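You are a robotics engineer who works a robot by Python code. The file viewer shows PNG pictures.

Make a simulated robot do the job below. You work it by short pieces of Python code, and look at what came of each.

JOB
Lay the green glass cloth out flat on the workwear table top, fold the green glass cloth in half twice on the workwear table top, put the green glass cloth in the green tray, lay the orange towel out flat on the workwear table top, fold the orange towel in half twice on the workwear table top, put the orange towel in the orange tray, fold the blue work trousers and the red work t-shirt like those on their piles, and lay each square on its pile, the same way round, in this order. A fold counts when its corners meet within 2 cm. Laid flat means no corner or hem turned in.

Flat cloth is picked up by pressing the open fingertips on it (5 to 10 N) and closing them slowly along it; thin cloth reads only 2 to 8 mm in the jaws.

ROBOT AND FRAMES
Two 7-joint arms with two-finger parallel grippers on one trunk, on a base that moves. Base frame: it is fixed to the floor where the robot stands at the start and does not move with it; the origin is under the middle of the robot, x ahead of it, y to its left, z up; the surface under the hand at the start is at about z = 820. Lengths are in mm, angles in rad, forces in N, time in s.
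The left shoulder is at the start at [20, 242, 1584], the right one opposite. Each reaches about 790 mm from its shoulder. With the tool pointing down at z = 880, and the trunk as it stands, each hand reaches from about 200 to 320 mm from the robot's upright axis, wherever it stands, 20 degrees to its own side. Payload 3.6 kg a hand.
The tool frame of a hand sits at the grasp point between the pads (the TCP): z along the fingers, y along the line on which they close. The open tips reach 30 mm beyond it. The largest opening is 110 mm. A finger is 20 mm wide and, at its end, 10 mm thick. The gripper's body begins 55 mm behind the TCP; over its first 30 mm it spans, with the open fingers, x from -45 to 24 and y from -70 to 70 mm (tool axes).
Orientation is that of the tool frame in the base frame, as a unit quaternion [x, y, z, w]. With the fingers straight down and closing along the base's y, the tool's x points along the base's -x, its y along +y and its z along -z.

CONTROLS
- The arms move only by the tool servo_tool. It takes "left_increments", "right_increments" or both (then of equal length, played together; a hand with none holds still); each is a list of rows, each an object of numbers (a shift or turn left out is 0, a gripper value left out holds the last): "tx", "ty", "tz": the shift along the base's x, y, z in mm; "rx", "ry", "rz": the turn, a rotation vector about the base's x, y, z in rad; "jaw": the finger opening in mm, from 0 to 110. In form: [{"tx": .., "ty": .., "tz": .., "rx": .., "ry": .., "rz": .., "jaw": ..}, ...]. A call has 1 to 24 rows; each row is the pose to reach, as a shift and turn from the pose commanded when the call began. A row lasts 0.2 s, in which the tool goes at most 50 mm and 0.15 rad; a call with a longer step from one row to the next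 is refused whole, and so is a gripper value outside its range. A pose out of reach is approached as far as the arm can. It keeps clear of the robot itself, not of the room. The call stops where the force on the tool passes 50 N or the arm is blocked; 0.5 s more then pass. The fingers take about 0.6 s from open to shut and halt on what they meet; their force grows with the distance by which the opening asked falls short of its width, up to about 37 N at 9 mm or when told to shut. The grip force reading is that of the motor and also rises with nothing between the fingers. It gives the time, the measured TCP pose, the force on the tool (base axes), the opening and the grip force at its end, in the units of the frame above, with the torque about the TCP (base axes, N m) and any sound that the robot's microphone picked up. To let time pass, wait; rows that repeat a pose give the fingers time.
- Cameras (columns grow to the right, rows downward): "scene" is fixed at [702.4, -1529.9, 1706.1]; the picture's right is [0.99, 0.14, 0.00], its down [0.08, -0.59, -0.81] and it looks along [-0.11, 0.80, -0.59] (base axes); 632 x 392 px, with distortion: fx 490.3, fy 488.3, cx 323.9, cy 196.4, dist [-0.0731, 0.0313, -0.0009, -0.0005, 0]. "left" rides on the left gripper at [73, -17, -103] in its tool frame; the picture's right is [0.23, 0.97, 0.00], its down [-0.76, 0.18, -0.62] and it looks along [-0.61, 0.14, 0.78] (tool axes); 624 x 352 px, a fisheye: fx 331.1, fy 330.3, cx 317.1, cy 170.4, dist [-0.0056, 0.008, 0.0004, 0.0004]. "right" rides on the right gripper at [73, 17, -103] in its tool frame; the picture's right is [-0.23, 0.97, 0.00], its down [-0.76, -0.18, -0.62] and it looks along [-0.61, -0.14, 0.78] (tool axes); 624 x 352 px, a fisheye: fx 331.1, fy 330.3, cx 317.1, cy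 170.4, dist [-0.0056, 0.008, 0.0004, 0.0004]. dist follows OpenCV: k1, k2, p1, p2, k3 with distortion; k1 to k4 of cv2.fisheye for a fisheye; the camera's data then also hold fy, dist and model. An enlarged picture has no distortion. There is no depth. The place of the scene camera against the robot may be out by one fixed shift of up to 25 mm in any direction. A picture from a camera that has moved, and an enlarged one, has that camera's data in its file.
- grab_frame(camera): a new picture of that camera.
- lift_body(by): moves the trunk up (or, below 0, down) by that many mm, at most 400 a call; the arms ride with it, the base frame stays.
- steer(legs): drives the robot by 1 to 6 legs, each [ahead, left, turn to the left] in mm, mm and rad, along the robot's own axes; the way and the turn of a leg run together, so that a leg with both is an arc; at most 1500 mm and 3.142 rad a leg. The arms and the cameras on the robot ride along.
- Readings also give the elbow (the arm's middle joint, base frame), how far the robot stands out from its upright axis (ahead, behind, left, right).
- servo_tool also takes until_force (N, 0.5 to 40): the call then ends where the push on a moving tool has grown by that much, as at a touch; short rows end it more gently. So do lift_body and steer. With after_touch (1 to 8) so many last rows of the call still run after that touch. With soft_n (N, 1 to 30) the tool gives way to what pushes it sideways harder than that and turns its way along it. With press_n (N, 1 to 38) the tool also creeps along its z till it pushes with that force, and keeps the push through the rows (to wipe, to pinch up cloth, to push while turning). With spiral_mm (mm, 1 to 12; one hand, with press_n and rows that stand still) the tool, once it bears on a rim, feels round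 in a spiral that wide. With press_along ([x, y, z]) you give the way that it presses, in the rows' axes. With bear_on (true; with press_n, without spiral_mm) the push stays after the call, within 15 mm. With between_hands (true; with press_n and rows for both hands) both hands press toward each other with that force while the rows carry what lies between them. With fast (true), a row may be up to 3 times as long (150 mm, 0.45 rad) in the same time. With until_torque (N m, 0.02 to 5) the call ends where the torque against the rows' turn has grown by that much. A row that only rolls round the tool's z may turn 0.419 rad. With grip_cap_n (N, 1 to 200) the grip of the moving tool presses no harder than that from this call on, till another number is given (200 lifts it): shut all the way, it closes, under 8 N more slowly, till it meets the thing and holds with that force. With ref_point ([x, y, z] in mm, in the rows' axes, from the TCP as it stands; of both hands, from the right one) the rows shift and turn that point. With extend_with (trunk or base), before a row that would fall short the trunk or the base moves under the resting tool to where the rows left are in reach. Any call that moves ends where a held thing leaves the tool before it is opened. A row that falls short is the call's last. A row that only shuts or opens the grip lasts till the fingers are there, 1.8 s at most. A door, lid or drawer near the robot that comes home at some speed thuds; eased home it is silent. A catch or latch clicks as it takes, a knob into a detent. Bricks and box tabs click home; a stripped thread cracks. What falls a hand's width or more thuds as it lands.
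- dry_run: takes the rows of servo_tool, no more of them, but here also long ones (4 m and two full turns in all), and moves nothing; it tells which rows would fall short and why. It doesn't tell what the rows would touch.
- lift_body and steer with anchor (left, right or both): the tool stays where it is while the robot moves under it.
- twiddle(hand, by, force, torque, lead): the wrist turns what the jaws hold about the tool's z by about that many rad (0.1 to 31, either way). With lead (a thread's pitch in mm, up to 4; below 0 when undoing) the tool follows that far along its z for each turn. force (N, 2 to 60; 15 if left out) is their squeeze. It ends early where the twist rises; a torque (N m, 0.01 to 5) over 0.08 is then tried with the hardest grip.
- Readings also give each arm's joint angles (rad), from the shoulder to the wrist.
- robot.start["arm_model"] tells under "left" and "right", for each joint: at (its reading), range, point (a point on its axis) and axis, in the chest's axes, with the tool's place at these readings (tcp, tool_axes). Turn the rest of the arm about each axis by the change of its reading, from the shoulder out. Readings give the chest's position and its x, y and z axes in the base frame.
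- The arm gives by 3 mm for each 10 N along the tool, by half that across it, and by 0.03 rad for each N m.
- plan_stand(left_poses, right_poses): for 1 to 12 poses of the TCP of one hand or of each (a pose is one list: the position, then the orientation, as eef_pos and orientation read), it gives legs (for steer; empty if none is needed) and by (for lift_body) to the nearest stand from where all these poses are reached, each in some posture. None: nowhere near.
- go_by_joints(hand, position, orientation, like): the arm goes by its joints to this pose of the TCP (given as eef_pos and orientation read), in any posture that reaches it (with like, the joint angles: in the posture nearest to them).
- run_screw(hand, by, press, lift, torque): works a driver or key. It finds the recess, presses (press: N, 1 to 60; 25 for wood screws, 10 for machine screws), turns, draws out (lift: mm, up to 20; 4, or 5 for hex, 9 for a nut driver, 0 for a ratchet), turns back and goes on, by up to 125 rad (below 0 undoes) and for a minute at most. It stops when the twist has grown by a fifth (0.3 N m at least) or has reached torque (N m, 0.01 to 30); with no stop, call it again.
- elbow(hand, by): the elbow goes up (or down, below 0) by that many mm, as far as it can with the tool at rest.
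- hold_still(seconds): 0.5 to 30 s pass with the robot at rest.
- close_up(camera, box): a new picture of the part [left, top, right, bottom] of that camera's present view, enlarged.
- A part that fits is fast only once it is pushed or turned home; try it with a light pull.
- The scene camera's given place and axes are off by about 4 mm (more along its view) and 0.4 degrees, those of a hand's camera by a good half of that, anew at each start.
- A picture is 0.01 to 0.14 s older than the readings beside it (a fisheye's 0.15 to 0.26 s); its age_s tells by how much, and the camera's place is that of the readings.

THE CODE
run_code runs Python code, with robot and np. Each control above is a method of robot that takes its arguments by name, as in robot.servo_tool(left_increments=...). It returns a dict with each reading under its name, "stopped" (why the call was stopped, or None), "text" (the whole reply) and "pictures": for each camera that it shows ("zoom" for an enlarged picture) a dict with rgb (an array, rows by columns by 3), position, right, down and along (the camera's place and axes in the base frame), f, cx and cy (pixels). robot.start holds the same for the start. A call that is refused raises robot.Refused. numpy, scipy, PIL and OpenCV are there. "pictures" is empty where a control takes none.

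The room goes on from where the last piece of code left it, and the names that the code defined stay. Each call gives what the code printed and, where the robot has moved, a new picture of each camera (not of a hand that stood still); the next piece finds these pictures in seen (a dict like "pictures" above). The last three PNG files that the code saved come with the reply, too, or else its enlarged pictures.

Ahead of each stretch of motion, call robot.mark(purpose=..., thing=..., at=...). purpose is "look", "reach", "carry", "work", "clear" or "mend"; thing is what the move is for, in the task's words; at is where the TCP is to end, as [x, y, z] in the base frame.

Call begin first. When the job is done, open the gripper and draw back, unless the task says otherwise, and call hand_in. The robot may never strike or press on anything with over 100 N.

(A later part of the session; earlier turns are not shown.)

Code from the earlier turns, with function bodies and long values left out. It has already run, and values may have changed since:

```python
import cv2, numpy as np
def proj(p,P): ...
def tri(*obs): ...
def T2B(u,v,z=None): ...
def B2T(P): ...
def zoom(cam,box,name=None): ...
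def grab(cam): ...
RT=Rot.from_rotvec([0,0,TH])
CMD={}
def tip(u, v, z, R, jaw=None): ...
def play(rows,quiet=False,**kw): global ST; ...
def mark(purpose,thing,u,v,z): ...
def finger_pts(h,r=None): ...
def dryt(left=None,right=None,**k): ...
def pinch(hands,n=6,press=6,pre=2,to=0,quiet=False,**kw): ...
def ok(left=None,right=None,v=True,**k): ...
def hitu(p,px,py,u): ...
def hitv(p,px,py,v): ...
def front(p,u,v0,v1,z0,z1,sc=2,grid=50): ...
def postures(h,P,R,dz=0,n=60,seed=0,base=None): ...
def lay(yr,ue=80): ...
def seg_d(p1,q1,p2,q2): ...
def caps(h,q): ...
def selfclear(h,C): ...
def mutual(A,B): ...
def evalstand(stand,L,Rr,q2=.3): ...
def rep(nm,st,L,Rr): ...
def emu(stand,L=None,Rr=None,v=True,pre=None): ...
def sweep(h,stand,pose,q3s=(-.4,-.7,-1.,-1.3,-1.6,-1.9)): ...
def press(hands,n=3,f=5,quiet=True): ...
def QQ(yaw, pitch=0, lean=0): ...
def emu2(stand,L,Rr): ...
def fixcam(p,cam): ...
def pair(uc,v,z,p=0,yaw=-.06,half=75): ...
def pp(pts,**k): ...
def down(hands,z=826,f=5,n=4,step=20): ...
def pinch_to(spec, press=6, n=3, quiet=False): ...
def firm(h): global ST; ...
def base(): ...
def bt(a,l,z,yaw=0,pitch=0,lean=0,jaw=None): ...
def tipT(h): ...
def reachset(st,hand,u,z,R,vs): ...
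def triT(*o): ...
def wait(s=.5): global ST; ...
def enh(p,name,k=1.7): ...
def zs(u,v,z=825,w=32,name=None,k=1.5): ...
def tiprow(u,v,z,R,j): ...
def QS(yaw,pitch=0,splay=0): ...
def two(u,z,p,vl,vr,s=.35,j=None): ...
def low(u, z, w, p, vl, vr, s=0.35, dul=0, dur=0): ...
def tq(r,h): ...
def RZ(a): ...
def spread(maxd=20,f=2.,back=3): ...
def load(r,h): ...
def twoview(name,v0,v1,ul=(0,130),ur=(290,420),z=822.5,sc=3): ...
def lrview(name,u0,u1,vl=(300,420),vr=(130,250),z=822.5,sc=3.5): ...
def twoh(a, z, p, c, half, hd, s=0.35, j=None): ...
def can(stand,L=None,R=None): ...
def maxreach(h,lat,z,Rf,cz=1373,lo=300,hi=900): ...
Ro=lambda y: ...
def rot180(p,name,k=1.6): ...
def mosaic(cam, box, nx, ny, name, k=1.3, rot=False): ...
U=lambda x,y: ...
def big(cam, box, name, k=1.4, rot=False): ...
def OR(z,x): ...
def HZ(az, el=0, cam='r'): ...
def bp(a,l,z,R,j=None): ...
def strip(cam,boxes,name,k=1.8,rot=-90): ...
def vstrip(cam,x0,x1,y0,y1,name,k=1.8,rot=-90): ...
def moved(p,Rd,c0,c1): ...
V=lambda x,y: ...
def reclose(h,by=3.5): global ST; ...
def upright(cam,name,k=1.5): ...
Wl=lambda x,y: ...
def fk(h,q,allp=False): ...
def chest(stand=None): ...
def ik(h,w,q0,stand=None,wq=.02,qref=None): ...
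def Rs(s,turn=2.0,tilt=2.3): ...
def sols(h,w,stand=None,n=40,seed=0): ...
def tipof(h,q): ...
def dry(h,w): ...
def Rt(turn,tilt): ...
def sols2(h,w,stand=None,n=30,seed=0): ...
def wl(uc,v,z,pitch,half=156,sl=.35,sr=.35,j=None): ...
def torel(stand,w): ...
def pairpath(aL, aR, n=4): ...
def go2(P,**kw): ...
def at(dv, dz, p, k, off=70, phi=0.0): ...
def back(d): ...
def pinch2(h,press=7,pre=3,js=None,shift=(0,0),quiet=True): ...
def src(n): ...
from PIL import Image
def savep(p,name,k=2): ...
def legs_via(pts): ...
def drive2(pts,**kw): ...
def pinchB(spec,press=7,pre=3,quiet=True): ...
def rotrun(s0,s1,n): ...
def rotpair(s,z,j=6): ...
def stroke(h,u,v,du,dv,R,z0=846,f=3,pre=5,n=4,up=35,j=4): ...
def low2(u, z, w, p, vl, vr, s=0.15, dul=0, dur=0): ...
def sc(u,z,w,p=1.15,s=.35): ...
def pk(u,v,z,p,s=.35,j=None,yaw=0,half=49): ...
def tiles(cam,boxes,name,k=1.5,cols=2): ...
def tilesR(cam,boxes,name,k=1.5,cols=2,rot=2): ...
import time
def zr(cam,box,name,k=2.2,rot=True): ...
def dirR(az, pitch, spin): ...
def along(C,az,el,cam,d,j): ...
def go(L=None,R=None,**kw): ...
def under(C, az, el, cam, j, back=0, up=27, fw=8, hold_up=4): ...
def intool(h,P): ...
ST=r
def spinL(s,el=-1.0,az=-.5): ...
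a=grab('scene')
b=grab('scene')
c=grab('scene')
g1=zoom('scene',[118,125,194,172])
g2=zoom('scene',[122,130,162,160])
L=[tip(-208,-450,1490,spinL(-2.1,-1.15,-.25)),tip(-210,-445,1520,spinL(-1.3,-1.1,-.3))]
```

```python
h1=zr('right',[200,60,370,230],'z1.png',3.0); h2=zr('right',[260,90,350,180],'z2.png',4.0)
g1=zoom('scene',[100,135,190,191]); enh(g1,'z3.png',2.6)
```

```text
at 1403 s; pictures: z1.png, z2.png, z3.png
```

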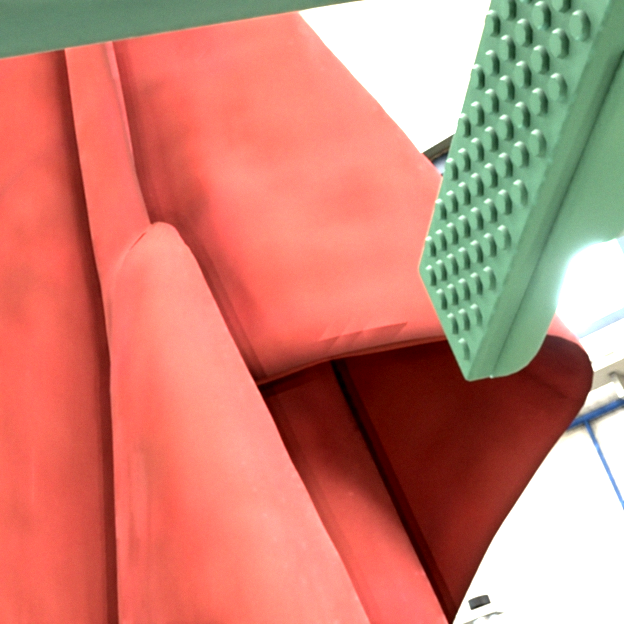

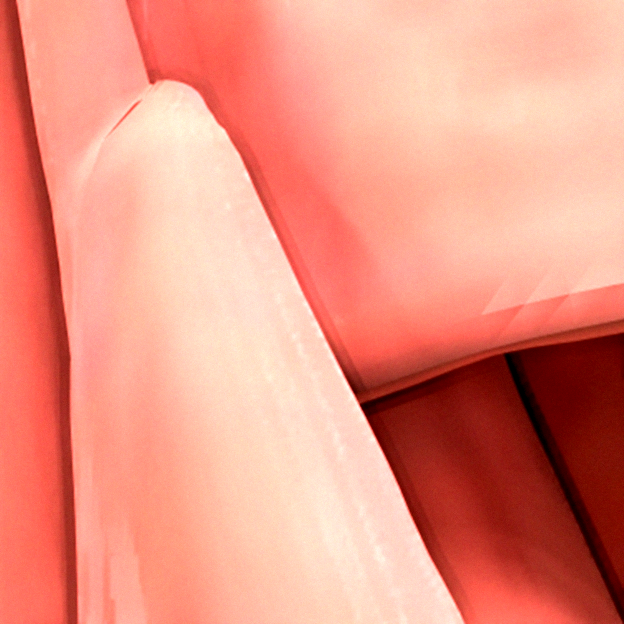

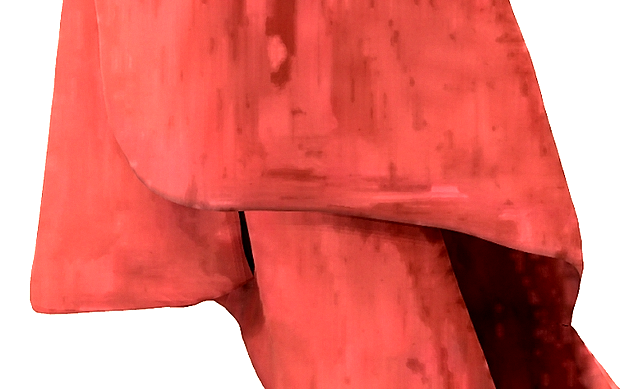

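```python
G=tipT('left'); print(G)
def epi(pa,xa,ya,pb,poly):
    # best match of a pixel of pa on a polyline of pb
    best=None; poly=np.array(poly,float)
    for a,b in zip(poly[:-1],poly[1:]):
        for t in np.linspace(0,1,21):
            q=a+(b-a)*t; X,res=tri((pa,xa,ya),(pb,*q))
            if best is None or res[0]<best[1]: best=(B2T(X).round(),round(float(res[0]),1),q.round())
    return best
edge=[(112,140),(140,181),(170,201),(205,209),(320,211),(440,228),(500,246),(575,259)]
for q in((262,382),(300,368),(335,358),(400,345),(445,339),(555,337),(590,375)):
    b=epi(h1,624-q[0],624-q[1],g1,edge); print(q,b,round(np.linalg.norm(b[0]-G)))
print(B2T(h1['position']))
```

```text
[-208.94 -444.82 1519.09]
(262, 382) (array([-244., -511., 1036.]), 14.5, array([112., 140.])) 489
(300, 368) (array([-236., -518., 1040.]), 12.8, array([112., 140.])) 485
(335, 358) (array([-228., -525., 1043.]), 10.9, array([112., 140.])) 483
(400, 345) (array([-214., -537., 1049.]), 6.6, array([112., 140.])) 479
(445, 339) (array([-205., -546., 1052.]), 3.1, array([112., 140.])) 478
(555, 337) (array([-177., -567., 1052.]), 0.1, array([134., 173.])) 484
(590, 375) (array([-160., -568., 1043.]), 0.0, array([180., 203.])) 494
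[-500.13 -646.4   930.7 ]
at 1403 s; pictures: none, as the robot has not moved
```

```python
ps=grab('scene')
print('near armpit',triT((ps,113.4,118.3),(h1,624-160,624-225)))
A_,_=triT((ps,113.4,118.3),(h1,624-160,624-225)); print(np.linalg.norm(A_-G))
for u in (-260,-240,-220,-200,-180,-160):
    P=hitu(h1,624-262,624-382,u); print(P.round(),round(np.linalg.norm(P-G)),proj(g1,T2B(*P)).round())
for nm,(x,y) in dict(f1=(180,203),mid=(320,211),f2=(580,262),arm=(572,325)).items():
    print(nm,[(hitv(g1,x,y,v).round(),round(np.linalg.norm(hitv(g1,x,y,v)-G))) for v in (-560,-520,-480,-440,-400)])
```

```text
near armpit (array([-232.6, -477.2, 1125.9]), array([1.1, 1.1]))
395.23203223210214
[-260. -513. 1044.] 482 [[47. 84.]]
[-240. -502. 1054.] 470 [[103.  57.]]
[-220. -491. 1063.] 458 [[159.  29.]]
[-200. -480. 1073.] 448 [[215.   1.]]
[-180. -469. 1082.] 438 [[272. -27.]]
[-160. -458. 1092.] 430 [[328. -55.]]
f1 [(array([-167., -560., 1036.]), 498), (array([-206., -520., 1005.]), 520), (array([-246., -480.,  974.]), 548), (array([-285., -440.,  942.]), 582), (array([-324., -400.,  911.]), 621)]
mid [(array([-105., -560., 1045.]), 499), (array([-141., -520., 1014.]), 515), (array([-177., -480.,  983.]), 539), (array([-213., -440.,  952.]), 568), (array([-249., -400.,  921.]), 602)]
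f2 [(array([   2., -560., 1044.]), 532), (array([ -29., -520., 1013.]), 543), (array([ -60., -480.,  982.]), 559), (array([ -91., -440.,  950.]), 581), (array([-122., -400.,  919.]), 608)]
arm [(array([  -7., -560., 1015.]), 555), (array([ -39., -520.,  983.]), 568), (array([ -70., -480.,  950.]), 587), (array([-101., -440.,  918.]), 611), (array([-133., -400.,  885.]), 640)]
at 1403 s; pictures: none, as the robot has not moved
```

```python
E=np.array([-228,-518,1049.])
for az,el in((1.1,.7),(1.1,.6),(1.0,.6),(1.0,.5),(.9,.5)):
    R=[tip(-335,-600,985,HZ((az+.7)/2,el/2,.8),56),under(E,az,el,'r',44,60,up=24,fw=3)]
    if ok(None,R+[under(E,az,el,'r',44,0,up=24,fw=3),under(E,az,el,'r',0,0,up=24,fw=3)]): break
print(az,el); mark('reach','red work t-shirt',*E)
r=go(None,R,hold=4,rstep=.13)
h3=zr('right',[200,0,440,240],'z1.png',3.0,False); g1=zoom('scene',[90,135,180,191]); enh(g1,'z2.png',2.4)
```

```text
15 rows: right hand would fall short: row 11, 12, 13, 14, 15 (row 11: joint 7 at its end (1 is at the shoulder); short by 8.0 mm and 0.035 rad; the last pose is in reach with the trunk moved by -100.0 mm; with extend_with the robot looks for a place from which the rows are in reach)
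15 rows: right hand would fall short: row 12, 13, 14 (row 12: joint 7 at its end (1 is at the shoulder); short by 11.0 mm and 0.052 rad; another posture of the arm reaches the last pose; with extend_with the robot looks for a place from which the rows are in reach)
15 rows: right hand would fall short: row 13, 14 (row 13: joint 7 at its end (1 is at the shoulder); short by 29.0 mm and 0.087 rad; another posture of the arm reaches the last pose; with extend_with the robot looks for a place from which the rows are in reach)
15 rows: right hand would fall short: row 12, 13, 14, 15 (row 12: the arm would meet the robot's body; short by 7.0 mm and 0.035 rad; another posture of the arm reaches the last pose; with extend_with the robot looks for a place from which the rows are in reach)
15 rows: right hand would fall short: row 11, 12, 13, 14, 15 (row 11: the arm would meet the robot's body; short by 12.0 mm and 0.07 rad; another posture of the arm reaches the last pose; with extend_with the robot looks for a place from which the rows are in reach)
0.9 0.5
13 rows: right hand would fall short: row 11, 12, 13 (row 11: the arm would meet the robot's body; short by 15.0 mm and 0.087 rad; another posture of the arm reaches the last pose; with extend_with the robot looks for a place from which the rows are in reach)
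Traceback (most recent call last):
  File "code511", line 6, in <module>
    r=go(None,R,hold=4,rstep=.13)
  File "code476", line 2, in go
    if not ok(L,R): raise Exception('not in reach')
                    ^^^^^^^^^^^^^^^^^^^^^^^^^^^^^^^
Exception: not in reach
at 1403 s; pictures: scene
```

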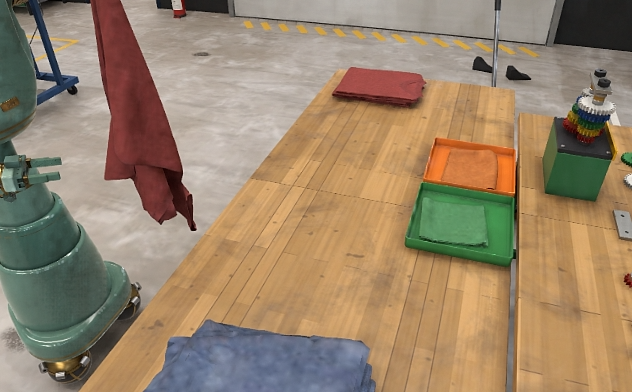

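```python
RL=CMD['left'][1]
for dz,du,dv in((60,-10,0),(100,-30,0),(100,-30,30),(140,-60,20),(0,0,60)):
    Lw=[tip(-210+du,-445+dv,1520+dz,RL)]; Ee=E+[du,dv,dz]; res=[]
    for az,el in((1.1,.7),(1.1,.6),(.9,.6),(1.3,.6)):
        R=[tip(-335,-600,1000+dz/2,HZ((az+.7)/2,el/2,.8),56),under(Ee,az,el,'r',44,60,up=24,fw=3),under(Ee,az,el,'r',44,0,up=24,fw=3),under(Ee,az,el,'r',0,0,up=24,fw=3)]
        res.append(ok(None,R,v=False))
    print(dz,du,dv,ok(Lw,v=False),res)
```

```text
60 -10 0 True [False, False, False, True]
100 -30 0 False [False, False, False, True]
100 -30 30 False [False, False, False, True]
140 -60 20 False [False, False, False, True]
0 0 60 True [False, False, False, False]
at 1403 s; pictures: scene
```

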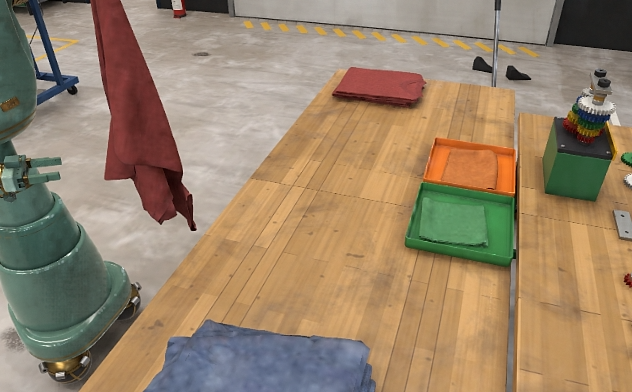

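```python
print(ST['right_joint angles'])
for dz in (0,60):
  for az,el in((1.25,.6),(1.35,.6),(1.3,.7),(1.25,.5)):
    Ee=E+[0,0,dz]
    R=[tip(-335,-610,1000+dz/2,HZ((az+.7)/2,el/2,.8),56),under(Ee,az,el,'r',44,60,up=24,fw=3),under(Ee,az,el,'r',44,0,up=24,fw=3),under(Ee,az,el,'r',0,0,up=24,fw=3)]
    R2=R+[tip(-230,-640,1250,HZ(1.1,.2,.8)),bp(520,-235,1500,HZ(.6,-.2,0)),bp(537,-499,1450,HZ(-.3,-.4,-.3)),bp(537,-480,850,HZ(-.4,-1.,-.8))]
    print(dz,az,el,ok(None,R,v=False),ok(None,R2,v=False))
```

```text
[-0.4, -0.033, 0.028, 1.88, 1.761, -0.855, -1.419]
0 1.25 0.6 False False
0 1.35 0.6 False False
0 1.3 0.7 False False
0 1.25 0.5 False False
60 1.25 0.6 True True
60 1.35 0.6 False True
60 1.3 0.7 False True
60 1.25 0.5 True True
at 1403 s; pictures: scene
```

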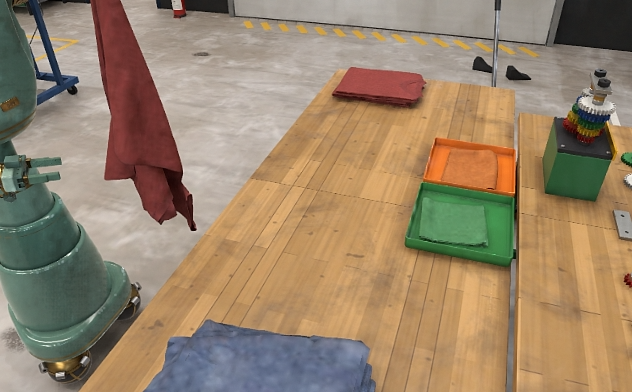

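```python
Ee=E+[-5,0,60]
L=[tip(-212,-445,1560,RL),tip(-215,-445,1580,RL)]
R=[tip(-335,-610,1030,HZ(.98,.3,.75),56),under(Ee,1.25,.6,1.42,44,60,up=24,fw=3)]
mark('reach','red work t-shirt',*Ee)
r=go(L,R,hold=5,rstep=.13); print(ST['right_joint angles'])
h3=zr('right',[200,0,440,240],'z1.png',3.0,False); g1=zoom('scene',[85,110,175,166]); enh(g1,'z2.png',2.4)
```

```text
L T [-228.7 -439.9 1604. ] ypr [-0.6   0.45  0.14] F [ 0.8  0.3 -0.8] w 2.6 gf 36.9 elb [-504. -314. 1581.]
R T [-250.8 -577.1 1068.2] ypr [ 2.9   0.13 -2.18] F [-0.4 -0.8  0.7] w 43.8 gf 0.1 elb [-539. -690. 1124.]
base [-754.8 -467.8] -0.003 chest z 1375.7 t 1406.6 stopped None
  > left joints allow a turn about the tool's z of: [0.0, 0.0] | right joints allow a turn about the tool's z of: [5.76, -0.349] | stops so far: 1
[0.586, -0.117, 0.522, 0.579, 2.515, -2.189, -2.702]
at 1407 s; pictures: scene, right, left, z1.png, z2.png
```

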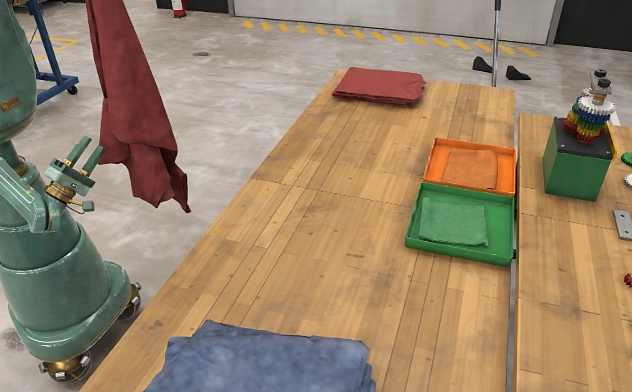

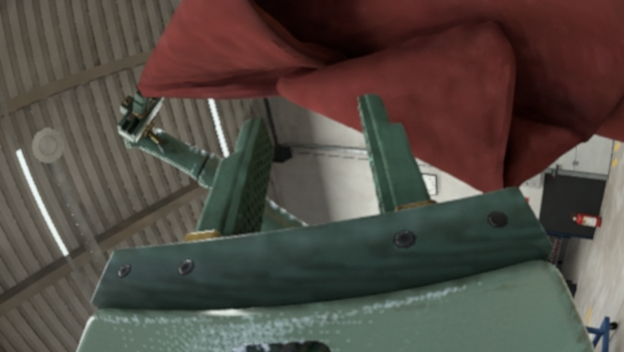

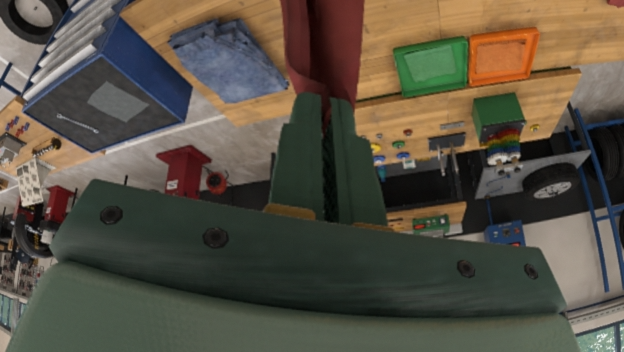

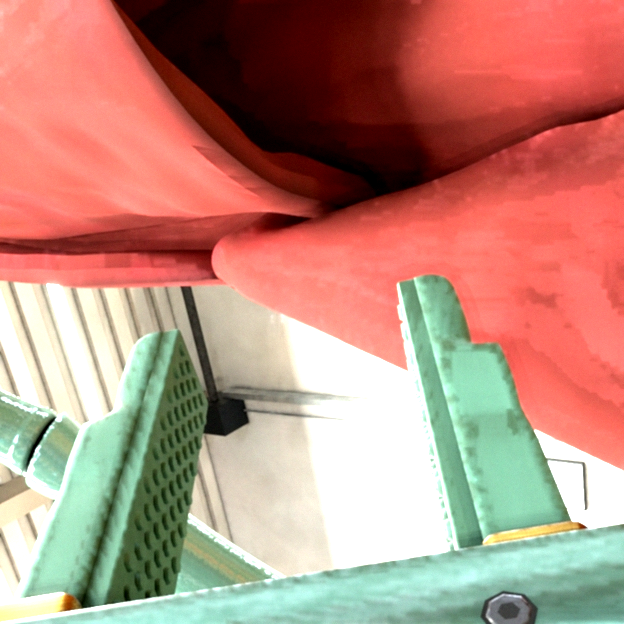

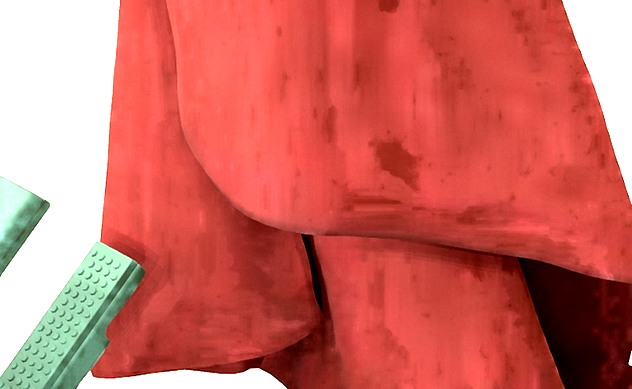

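```python
G2=tipT('left'); sh=T2B(*G2)-T2B(*G); print(G2-G)
h1s=dict(h1); h1s['position']=np.array(h1['position'])+sh
h4=zr('right',[225,0,375,150],'z1.png',3.6,False)
print('armpit',triT((h1s,624-160,624-225),(h3,214,258)))
edge3=[(110,0),(150,62),(197,147),(250,188),(320,215)]
for q in((262,382),(300,368),(335,358),(400,345)):
    b=epi(h1s,624-q[0],624-q[1],h3,edge3); print(q,b,round(np.linalg.norm(b[0]-G2)),intool('right',b[0]))
```

```text
[-6.75  0.83 58.2 ]
armpit (array([-239.2, -477.8, 1183.9]), array([1.6, 1.6]))
(262, 382) (array([-227., -491., 1122.]), 1.4, array([320., 215.])) 458 [ -4.1   6.5 104. ]
(300, 368) (array([-224., -502., 1121.]), 0.1, array([302., 208.])) 460 [ 1.5  1.1 95.6]
(335, 358) (array([-220., -512., 1120.]), 0.2, array([278., 199.])) 462 [ 7.8 -3.7 88.3]
(400, 345) (array([-210., -530., 1119.]), 0.1, array([229., 172.])) 466 [ 21.8 -13.   76.3]
at 1407 s; pictures: z1.png
```

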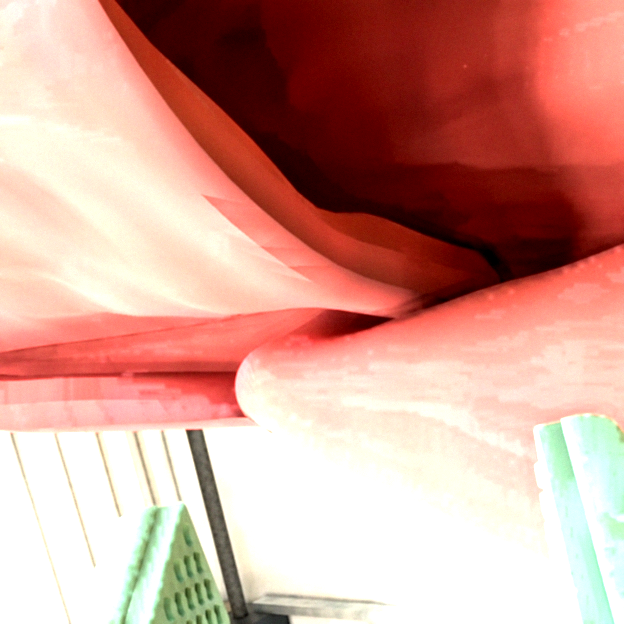

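```python
E=np.array([-219,-502,1134.])
for az,el in((1.45,.7),(1.4,.65),(1.35,.6),(1.3,.6)):
    R=[along(E,az,el,-.2,-50,42),along(E,az,el,-.2,-25,42)]
    if ok(None,R+[along(E,az,el,-.2,5,42)]): break
print(az,el); AZ,EL=az,el
r=go(None,R,hold=4,rstep=.2); print(ST['right_joint angles'])
h5=zr('right',[200,10,420,230],'z1.png',3.2,True); g1=zoom('scene',[85,110,175,166]); enh(g1,'z2.png',2.4)
```

```text
15 rows: right hand would fall short: row 6, 7, 8, 9, 10, 11, 12, 13, 14, 15 (row 6: the arm is stretched; short by 3.0 mm and 0.14 rad; the last pose is in reach with the trunk moved by -100.0 mm; with extend_with the robot looks for a place from which the rows are in reach)
15 rows: right hand would fall short: row 8, 9, 10, 11, 12, 13, 14 (row 8: the arm is stretched; short by 2.0 mm and 0.07 rad; another posture of the arm reaches the last pose; with extend_with the robot looks for a place from which the rows are in reach)
1.35 0.6
Traceback (most recent call last):
  File "code516", line 6, in <module>
    r=go(None,R,hold=4,rstep=.2); print(ST['right_joint angles'])
  File "code476", line 3, in go
    return move(L,R,**kw)
  File "code8", line 78, in move
    return play(mkrows(left,right,step,rstep,ease,hold),quiet,**kw)
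  File "code8", line 66, in play
    r=robot.servo_tool(**args,**kw); ST=r
Refused: row 4 steps farther than a row can; nothing moved
at 1407 s; pictures: scene
```

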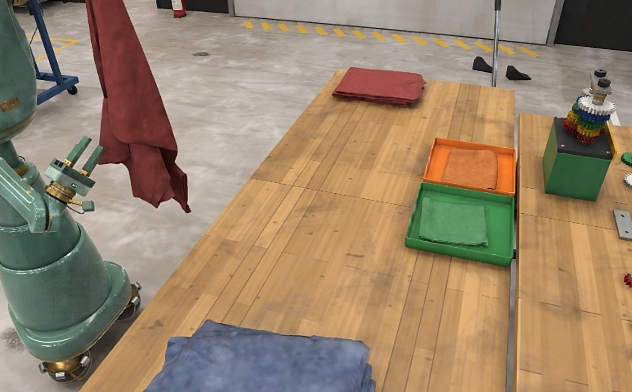

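```python
R=[along(E-[0,0,14],1.35,.6,-.2,-52,42),along(E-[-2,0,16],1.35,.6,-.2,-14,42)]
r=go(None,R,hold=4,rstep=.14); print(ST['right_joint angles'])
h5=zr('right',[200,10,420,230],'z1.png',3.2,True); g1=zoom('scene',[85,110,175,166]); enh(g1,'z2.png',2.4)
```

```text
14 rows: right hand would fall short: row 11, 12, 13 (row 11: the arm is stretched; short by 5.0 mm and 0.14 rad; the last pose is in reach with the trunk moved by -100.0 mm; with extend_with the robot looks for a place from which the rows are in reach)
Traceback (most recent call last):
  File "code517", line 2, in <module>
    r=go(None,R,hold=4,rstep=.14); print(ST['right_joint angles'])
  File "code476", line 2, in go
    if not ok(L,R): raise Exception('not in reach')
                    ^^^^^^^^^^^^^^^^^^^^^^^^^^^^^^^
Exception: not in reach
at 1407 s; pictures: scene
```

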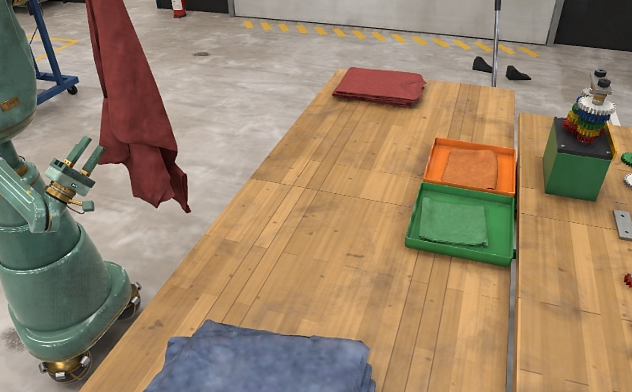

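```python
for D in ([-35,0,15],[-45,0,20],[-55,0,25]):
    D=np.array(D); E2=E+D
    L=[(CMD['left'][0]+RT.apply(D*1.),RL,None)]*2
    R=[along(E2-[0,0,14],1.4,.62,-.1,-52,42),along(E2-[-2,0,16],1.4,.62,-.2,-14,42)]
    if ok(L,R) and ok(None,R+[along(E2,1.4,.62,-.2,8,42)]): break
r=go(L,R,hold=5,rstep=.14); print(D,ST['right_joint angles']); wait(1)
h5=zr('right',[200,10,420,230],'z1.png',3.2,True); g1=zoom('scene',[70,105,160,161]); enh(g1,'z2.png',2.4)
```

```text
L T [-263.5 -440.5 1619.8] ypr [-0.6   0.45  0.14] F [-0.1  0.2 -1.6] w 2.6 gf 37.1 elb [-500. -275. 1590.]
R T [-257.5 -537.1 1108.3] ypr [-1.41  0.92  2.87] F [-0.8 -0.7 -1.2] w 42.4 gf 0.1 elb [-548. -670. 1119.]
base [-754.8 -467.8] -0.003 chest z 1373.7 t 1410.9 stopped None
  > left joints allow a turn about the tool's z of: [4.363, -2.094] | right joints allow a turn about the tool's z of: [4.014, -2.094] | stops so far: 1
[-35   0  15] [0.555, -0.161, 0.326, 0.75, 2.597, -2.122, -0.955]
at 1412 s; pictures: scene, right, left, z1.png, z2.png
```

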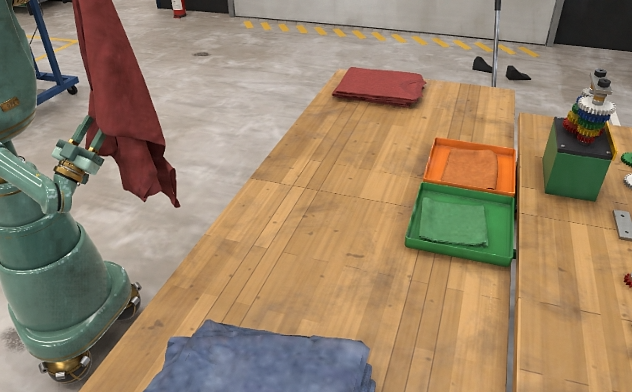

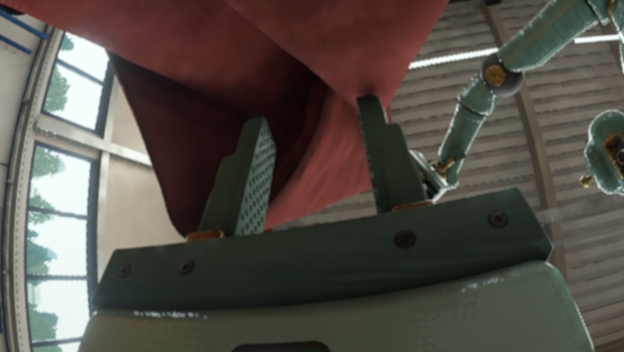

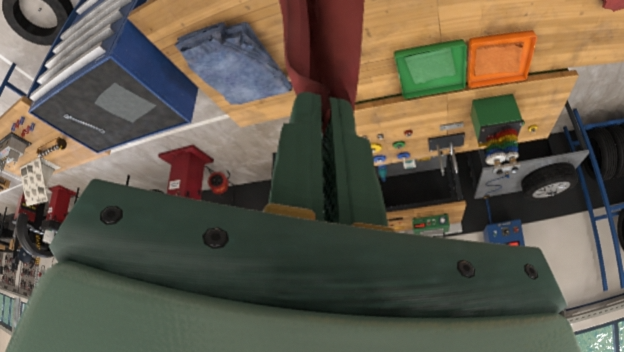

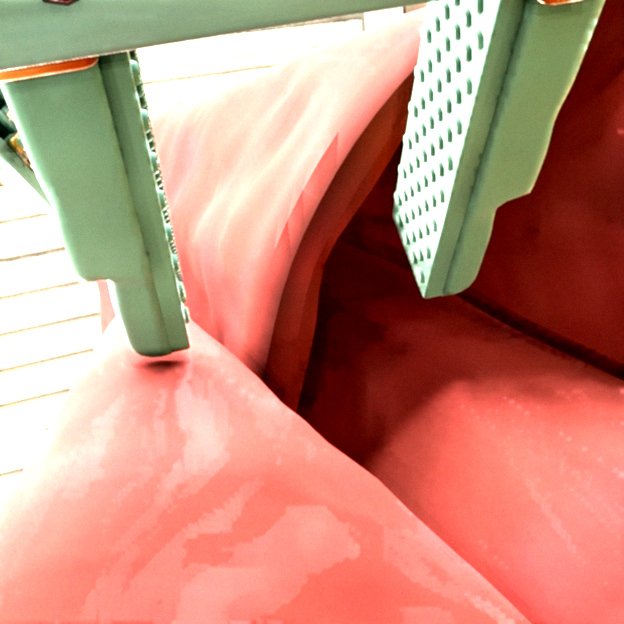

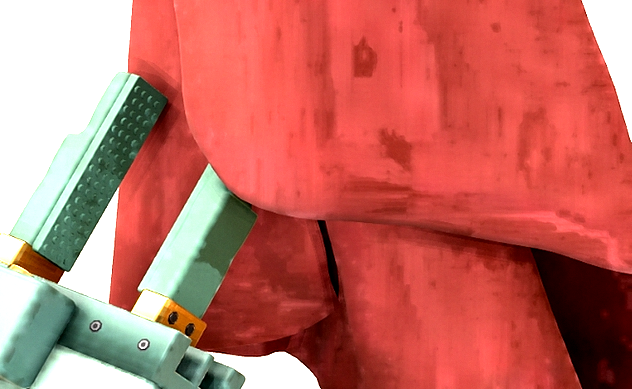

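```python
print(tipT('right'))
R=[tip(-252,-505,1152,HZ(1.4,.62,-.2),40)]
r=go(None,R,hold=4,step=18)
h5=zr('right',[200,10,420,230],'z1.png',3.2,True); g1=zoom('scene',[70,95,160,151]); enh(g1,'z2.png',2.4)
```

```text
[-253.16 -513.12 1125.83]
L T [-263.5 -440.4 1619.9] ypr [-0.6   0.45  0.14] F [ 1.2 -0.4 -2.2] w 2.6 gf 37.1 elb [-500. -275. 1590.]
R T [-255.9 -530.4 1134.7] ypr [-1.41  0.92  2.87] F [-0.2 -0.7  0.3] w 40.9 gf 0.1 elb [-560. -659. 1117.]
base [-754.8 -467.8] -0.003 chest z 1373.7 t 1413.6 stopped None
  > right joints allow a turn about the tool's z of: [4.014, -0.524] | stops so far: 1
at 1414 s; pictures: scene, right, z1.png, z2.png
```

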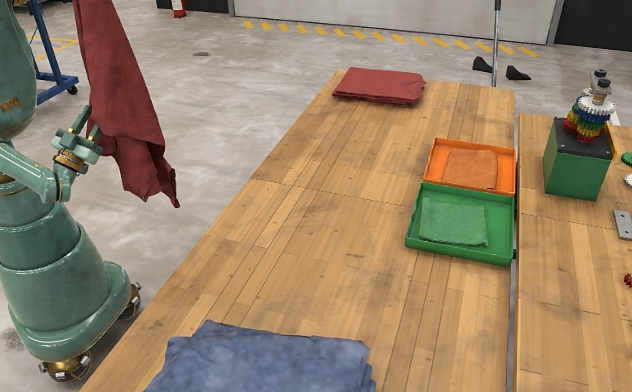

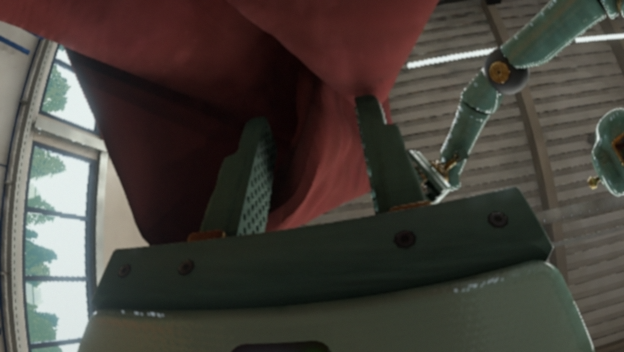

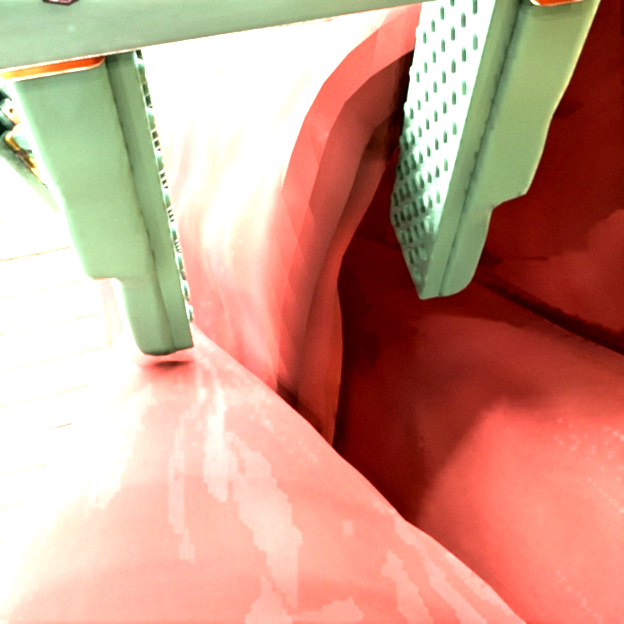

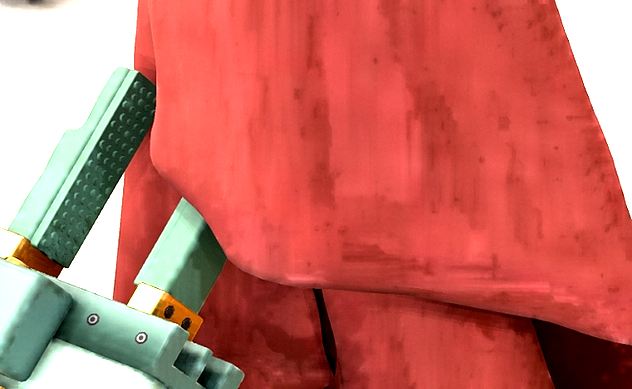

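```python
p,Rr=CMD['right']; sh=RT.apply([0,-3,3.])
rows=[(p+sh,Rr,float(j)) for j in (28,14,0,0,0)]
r=play({'right':rows})
h5=zr('right',[200,10,420,230],'z1.png',2.8,True); g1=zoom('scene',[70,95,160,151]); enh(g1,'z2.png',2.4)
```

```text
L T [-263.5 -440.4 1619.9] ypr [-0.6   0.45  0.14] F [-0.   0.1 -2. ] w 2.6 gf 37.3 elb [-500. -275. 1590.]
R T [-256.  -533.4 1139. ] ypr [-1.41  0.92  2.87] F [-0.   0.6  0.3] w 2.4 gf 37.2 elb [-558. -658. 1114.]
base [-754.8 -467.8] -0.003 chest z 1373.7 t 1415.5 stopped None
  > right joints allow a turn about the tool's z of: [4.014, -0.524] | stops so far: 1
at 1416 s; pictures: scene, right, z1.png, z2.png
```

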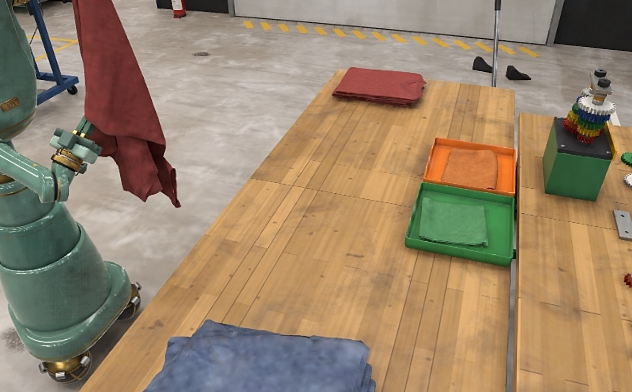

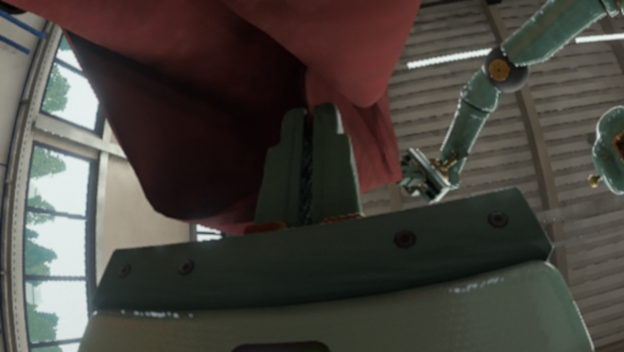

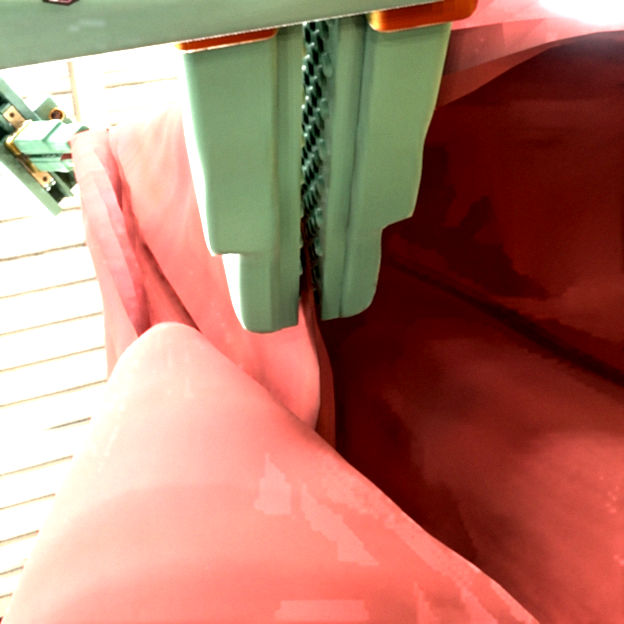

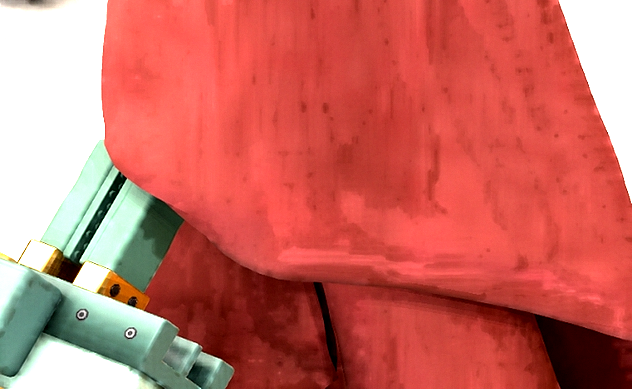

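```python
print(tipT('left'),tipT('right'),np.linalg.norm(tipT('left')-tipT('right')))
for cm in (-2.4,-2.8,-3.2,-3.6,-4.0):
  for az,el in((1.0,.2),(.7,0),(1.3,.4)):
    R=[tip(-235,-610,1220,HZ(1.35,.55,-.2+(cm+.2)*.33)),tip(-240,-685,1380,HZ((1.3+az)/2,(.5+el)/2,-.2+(cm+.2)*.66)),tip(-250,-685,1520,HZ(az,el,cm))]
    print(cm,az,el,ok(None,R,v=False),end=' | ')
  print()
```

```text
[-250.44 -444.48 1593.19] [-251.7  -509.34 1156.44] 441.5407535519715
-2.4 1.0 0.2 True | -2.4 0.7 0 True | -2.4 1.3 0.4 True | 
-2.8 1.0 0.2 True | -2.8 0.7 0 True | -2.8 1.3 0.4 True | 
-3.2 1.0 0.2 True | -3.2 0.7 0 True | -3.2 1.3 0.4 True | 
-3.6 1.0 0.2 True | -3.6 0.7 0 True | -3.6 1.3 0.4 True | 
-4.0 1.0 0.2 True | -4.0 0.7 0 True | -4.0 1.3 0.4 True |
at 1416 s; pictures: scene
```

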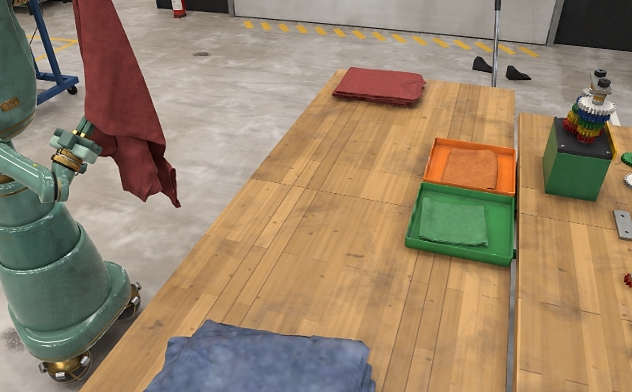

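```python
def Rs(cm,az=.9,el=.1): return [tip(-235,-610,1220,HZ(1.35,.55,-.2+(cm+.2)*.33)),tip(-240,-685,1380,HZ((1.3+az)/2,(.5+el)/2,-.2+(cm+.2)*.66)),tip(-250,-685,1530,HZ(az,el,cm))]
for cm in (-3.2,-3.6,-4.0):
  for c2 in (cm,cm-.5):
    R=Rs(cm)+[bp(450,-10,1540,HZ(.8,-.1,cm)),bp(420,-15,1200,HZ(.7,-.4,c2)),bp(370,-17,850,HZ(.6,-.8,c2))]
    print(cm,c2,ok(None,R,v=False))
Ls=[tip(-250,-420,1590,spinL(-1.,-1.05,-.3)),tip(-255,-320,1585,spinL(-.5,-.95,-.3)),tip(-250,-255,1560,HZ(-.3,-.8,'l'))]
print(ok(Ls+[bp(560,400,1560,HZ(.2,-.5,'l')),bp(550,410,1200,HZ(.2,-.7,'l')),bp(518,421,850,HZ(.2,-.85,'l'))]))
```

```text
-3.2 -3.2 True
-3.2 -3.7 False
-3.6 -3.6 True
-3.6 -4.1 True
-4.0 -4.0 True
-4.0 -4.5 True
True
at 1416 s; pictures: scene
```

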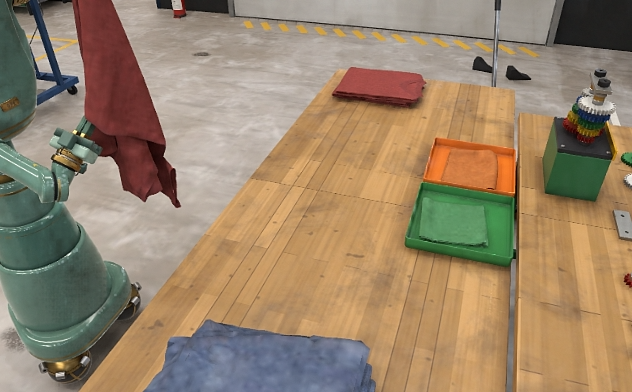

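```python
mark('work','red work t-shirt',-250,-685,1530)
r=go(Ls,Rs(-3.6),hold=4,rstep=.13,step=35); print(ST['right_joint angles'],ST['left_joint angles'])
wait(1)
big('scene',[30,0,230,248],'z1.png',1.7); pr=grab('right'); savep(pr,'z2.png',2); pl=grab('left'); savep(pl,'z3.png',2)
```

```text
L T [-270.3 -248.8 1581.1] ypr [-1.87 -0.    0.77] F [-0.2  0.1 -0.3] w 2.6 gf 37.0 elb [-474.  -64. 1482.]
R T [-269.2 -708.9 1527.4] ypr [ 2.28 -1.11 -1.79] F [ 0.5 -0.6 -0.8] w 2.4 gf 36.5 elb [ -609. -1002.  1401.]
base [-754.8 -467.8] -0.003 chest z 1377.9 t 1422.6 stopped None
  > left joints allow a turn about the tool's z of: [3.142, -3.491] | right joints allow a turn about the tool's z of: [0.175, -6.283] | stops so far: 1
[1.737, 1.281, -1.297, 1.915, 2.599, -0.407, 3.012] [1.923, 0.621, -0.803, 1.539, 2.274, -2.44, -0.098]
at 1426 s; pictures: scene, right, left, z1.png, z2.png, z3.png
```

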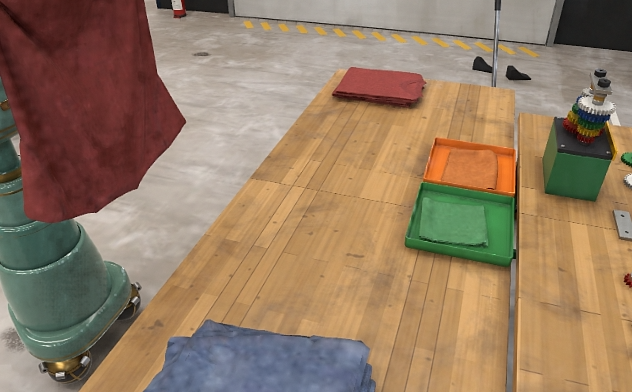

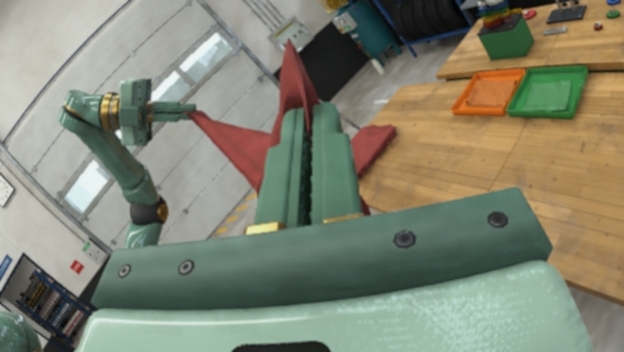

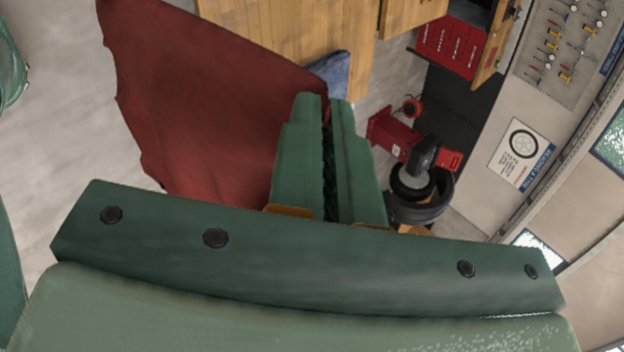

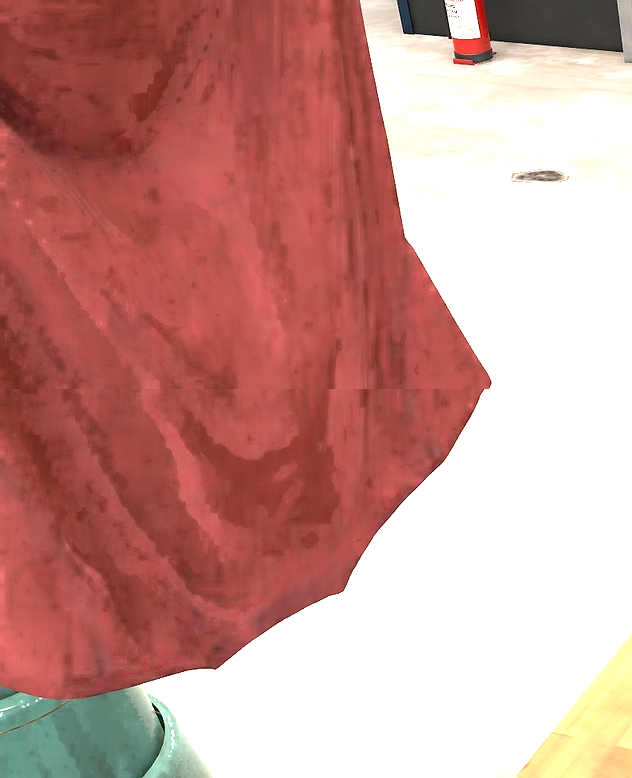

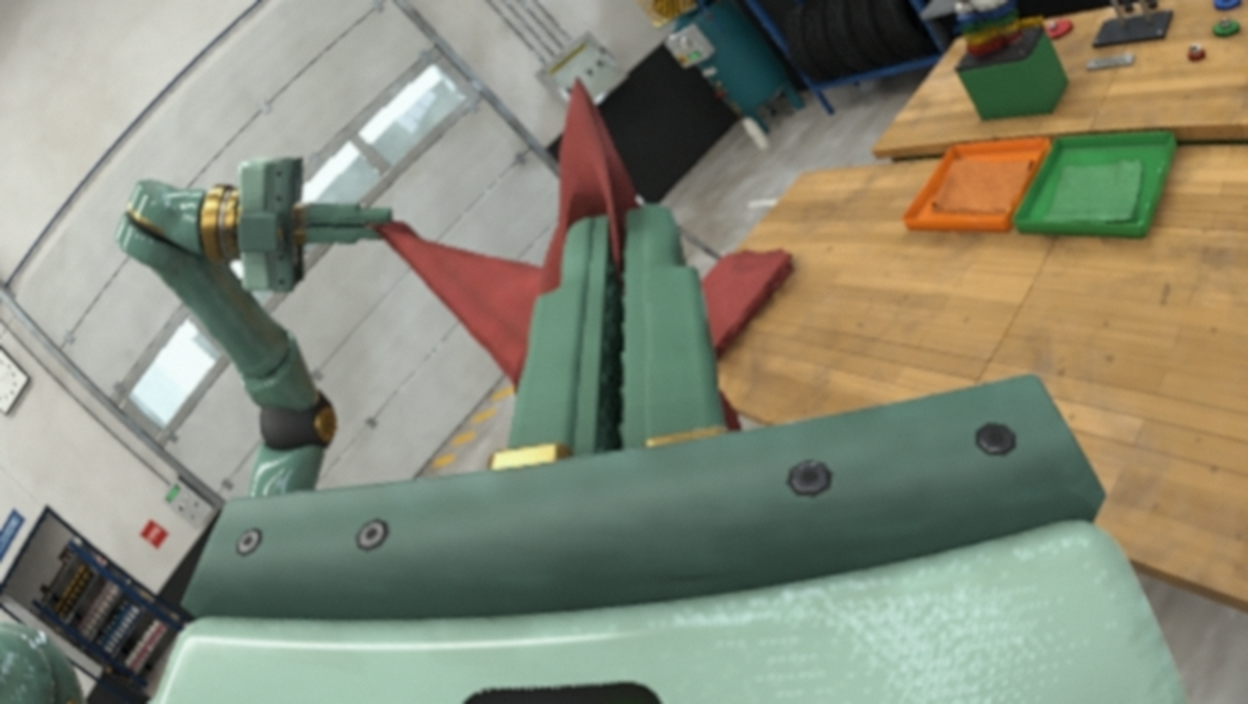

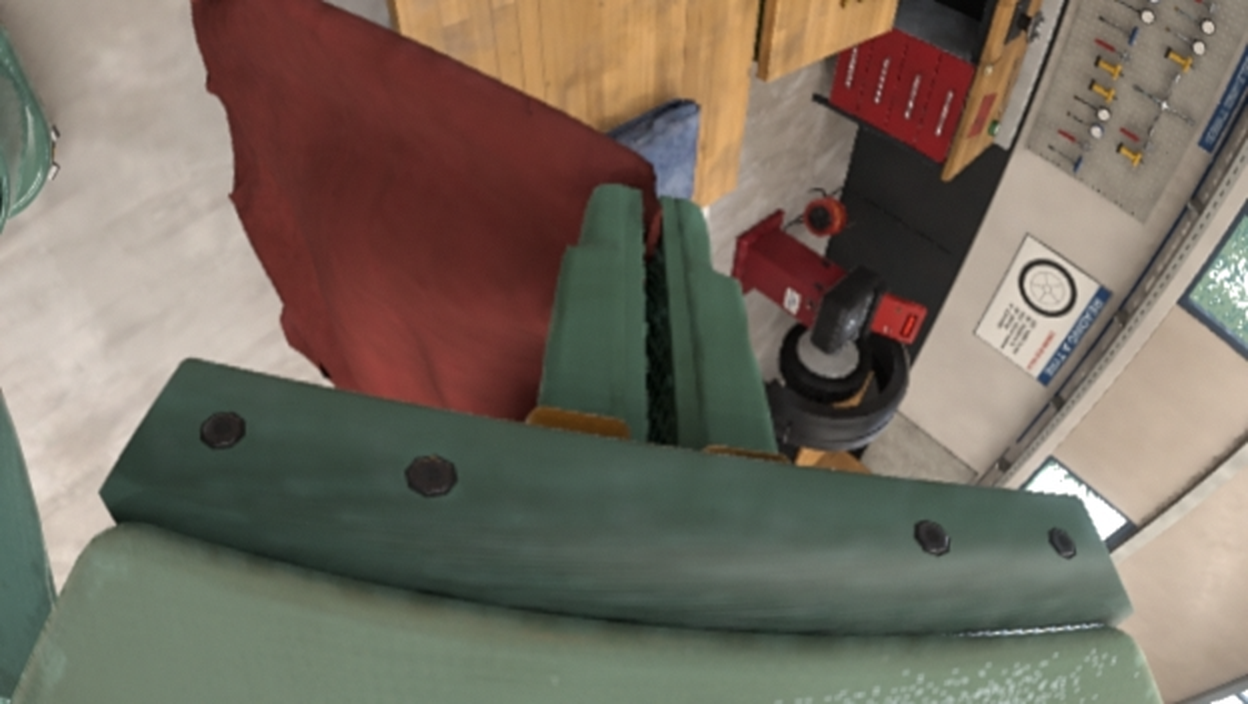

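```python
a=zoom('scene',[70,150,190,225]); enh(a,'z1.png',2.4)
zr('left',[80,10,200,130],'z2.png',3.6,False)
big('scene',[0,0,200,248],'z3.png',1.6)
```

```text
at 1426 s; pictures: z1.png, z2.png, z3.png
```

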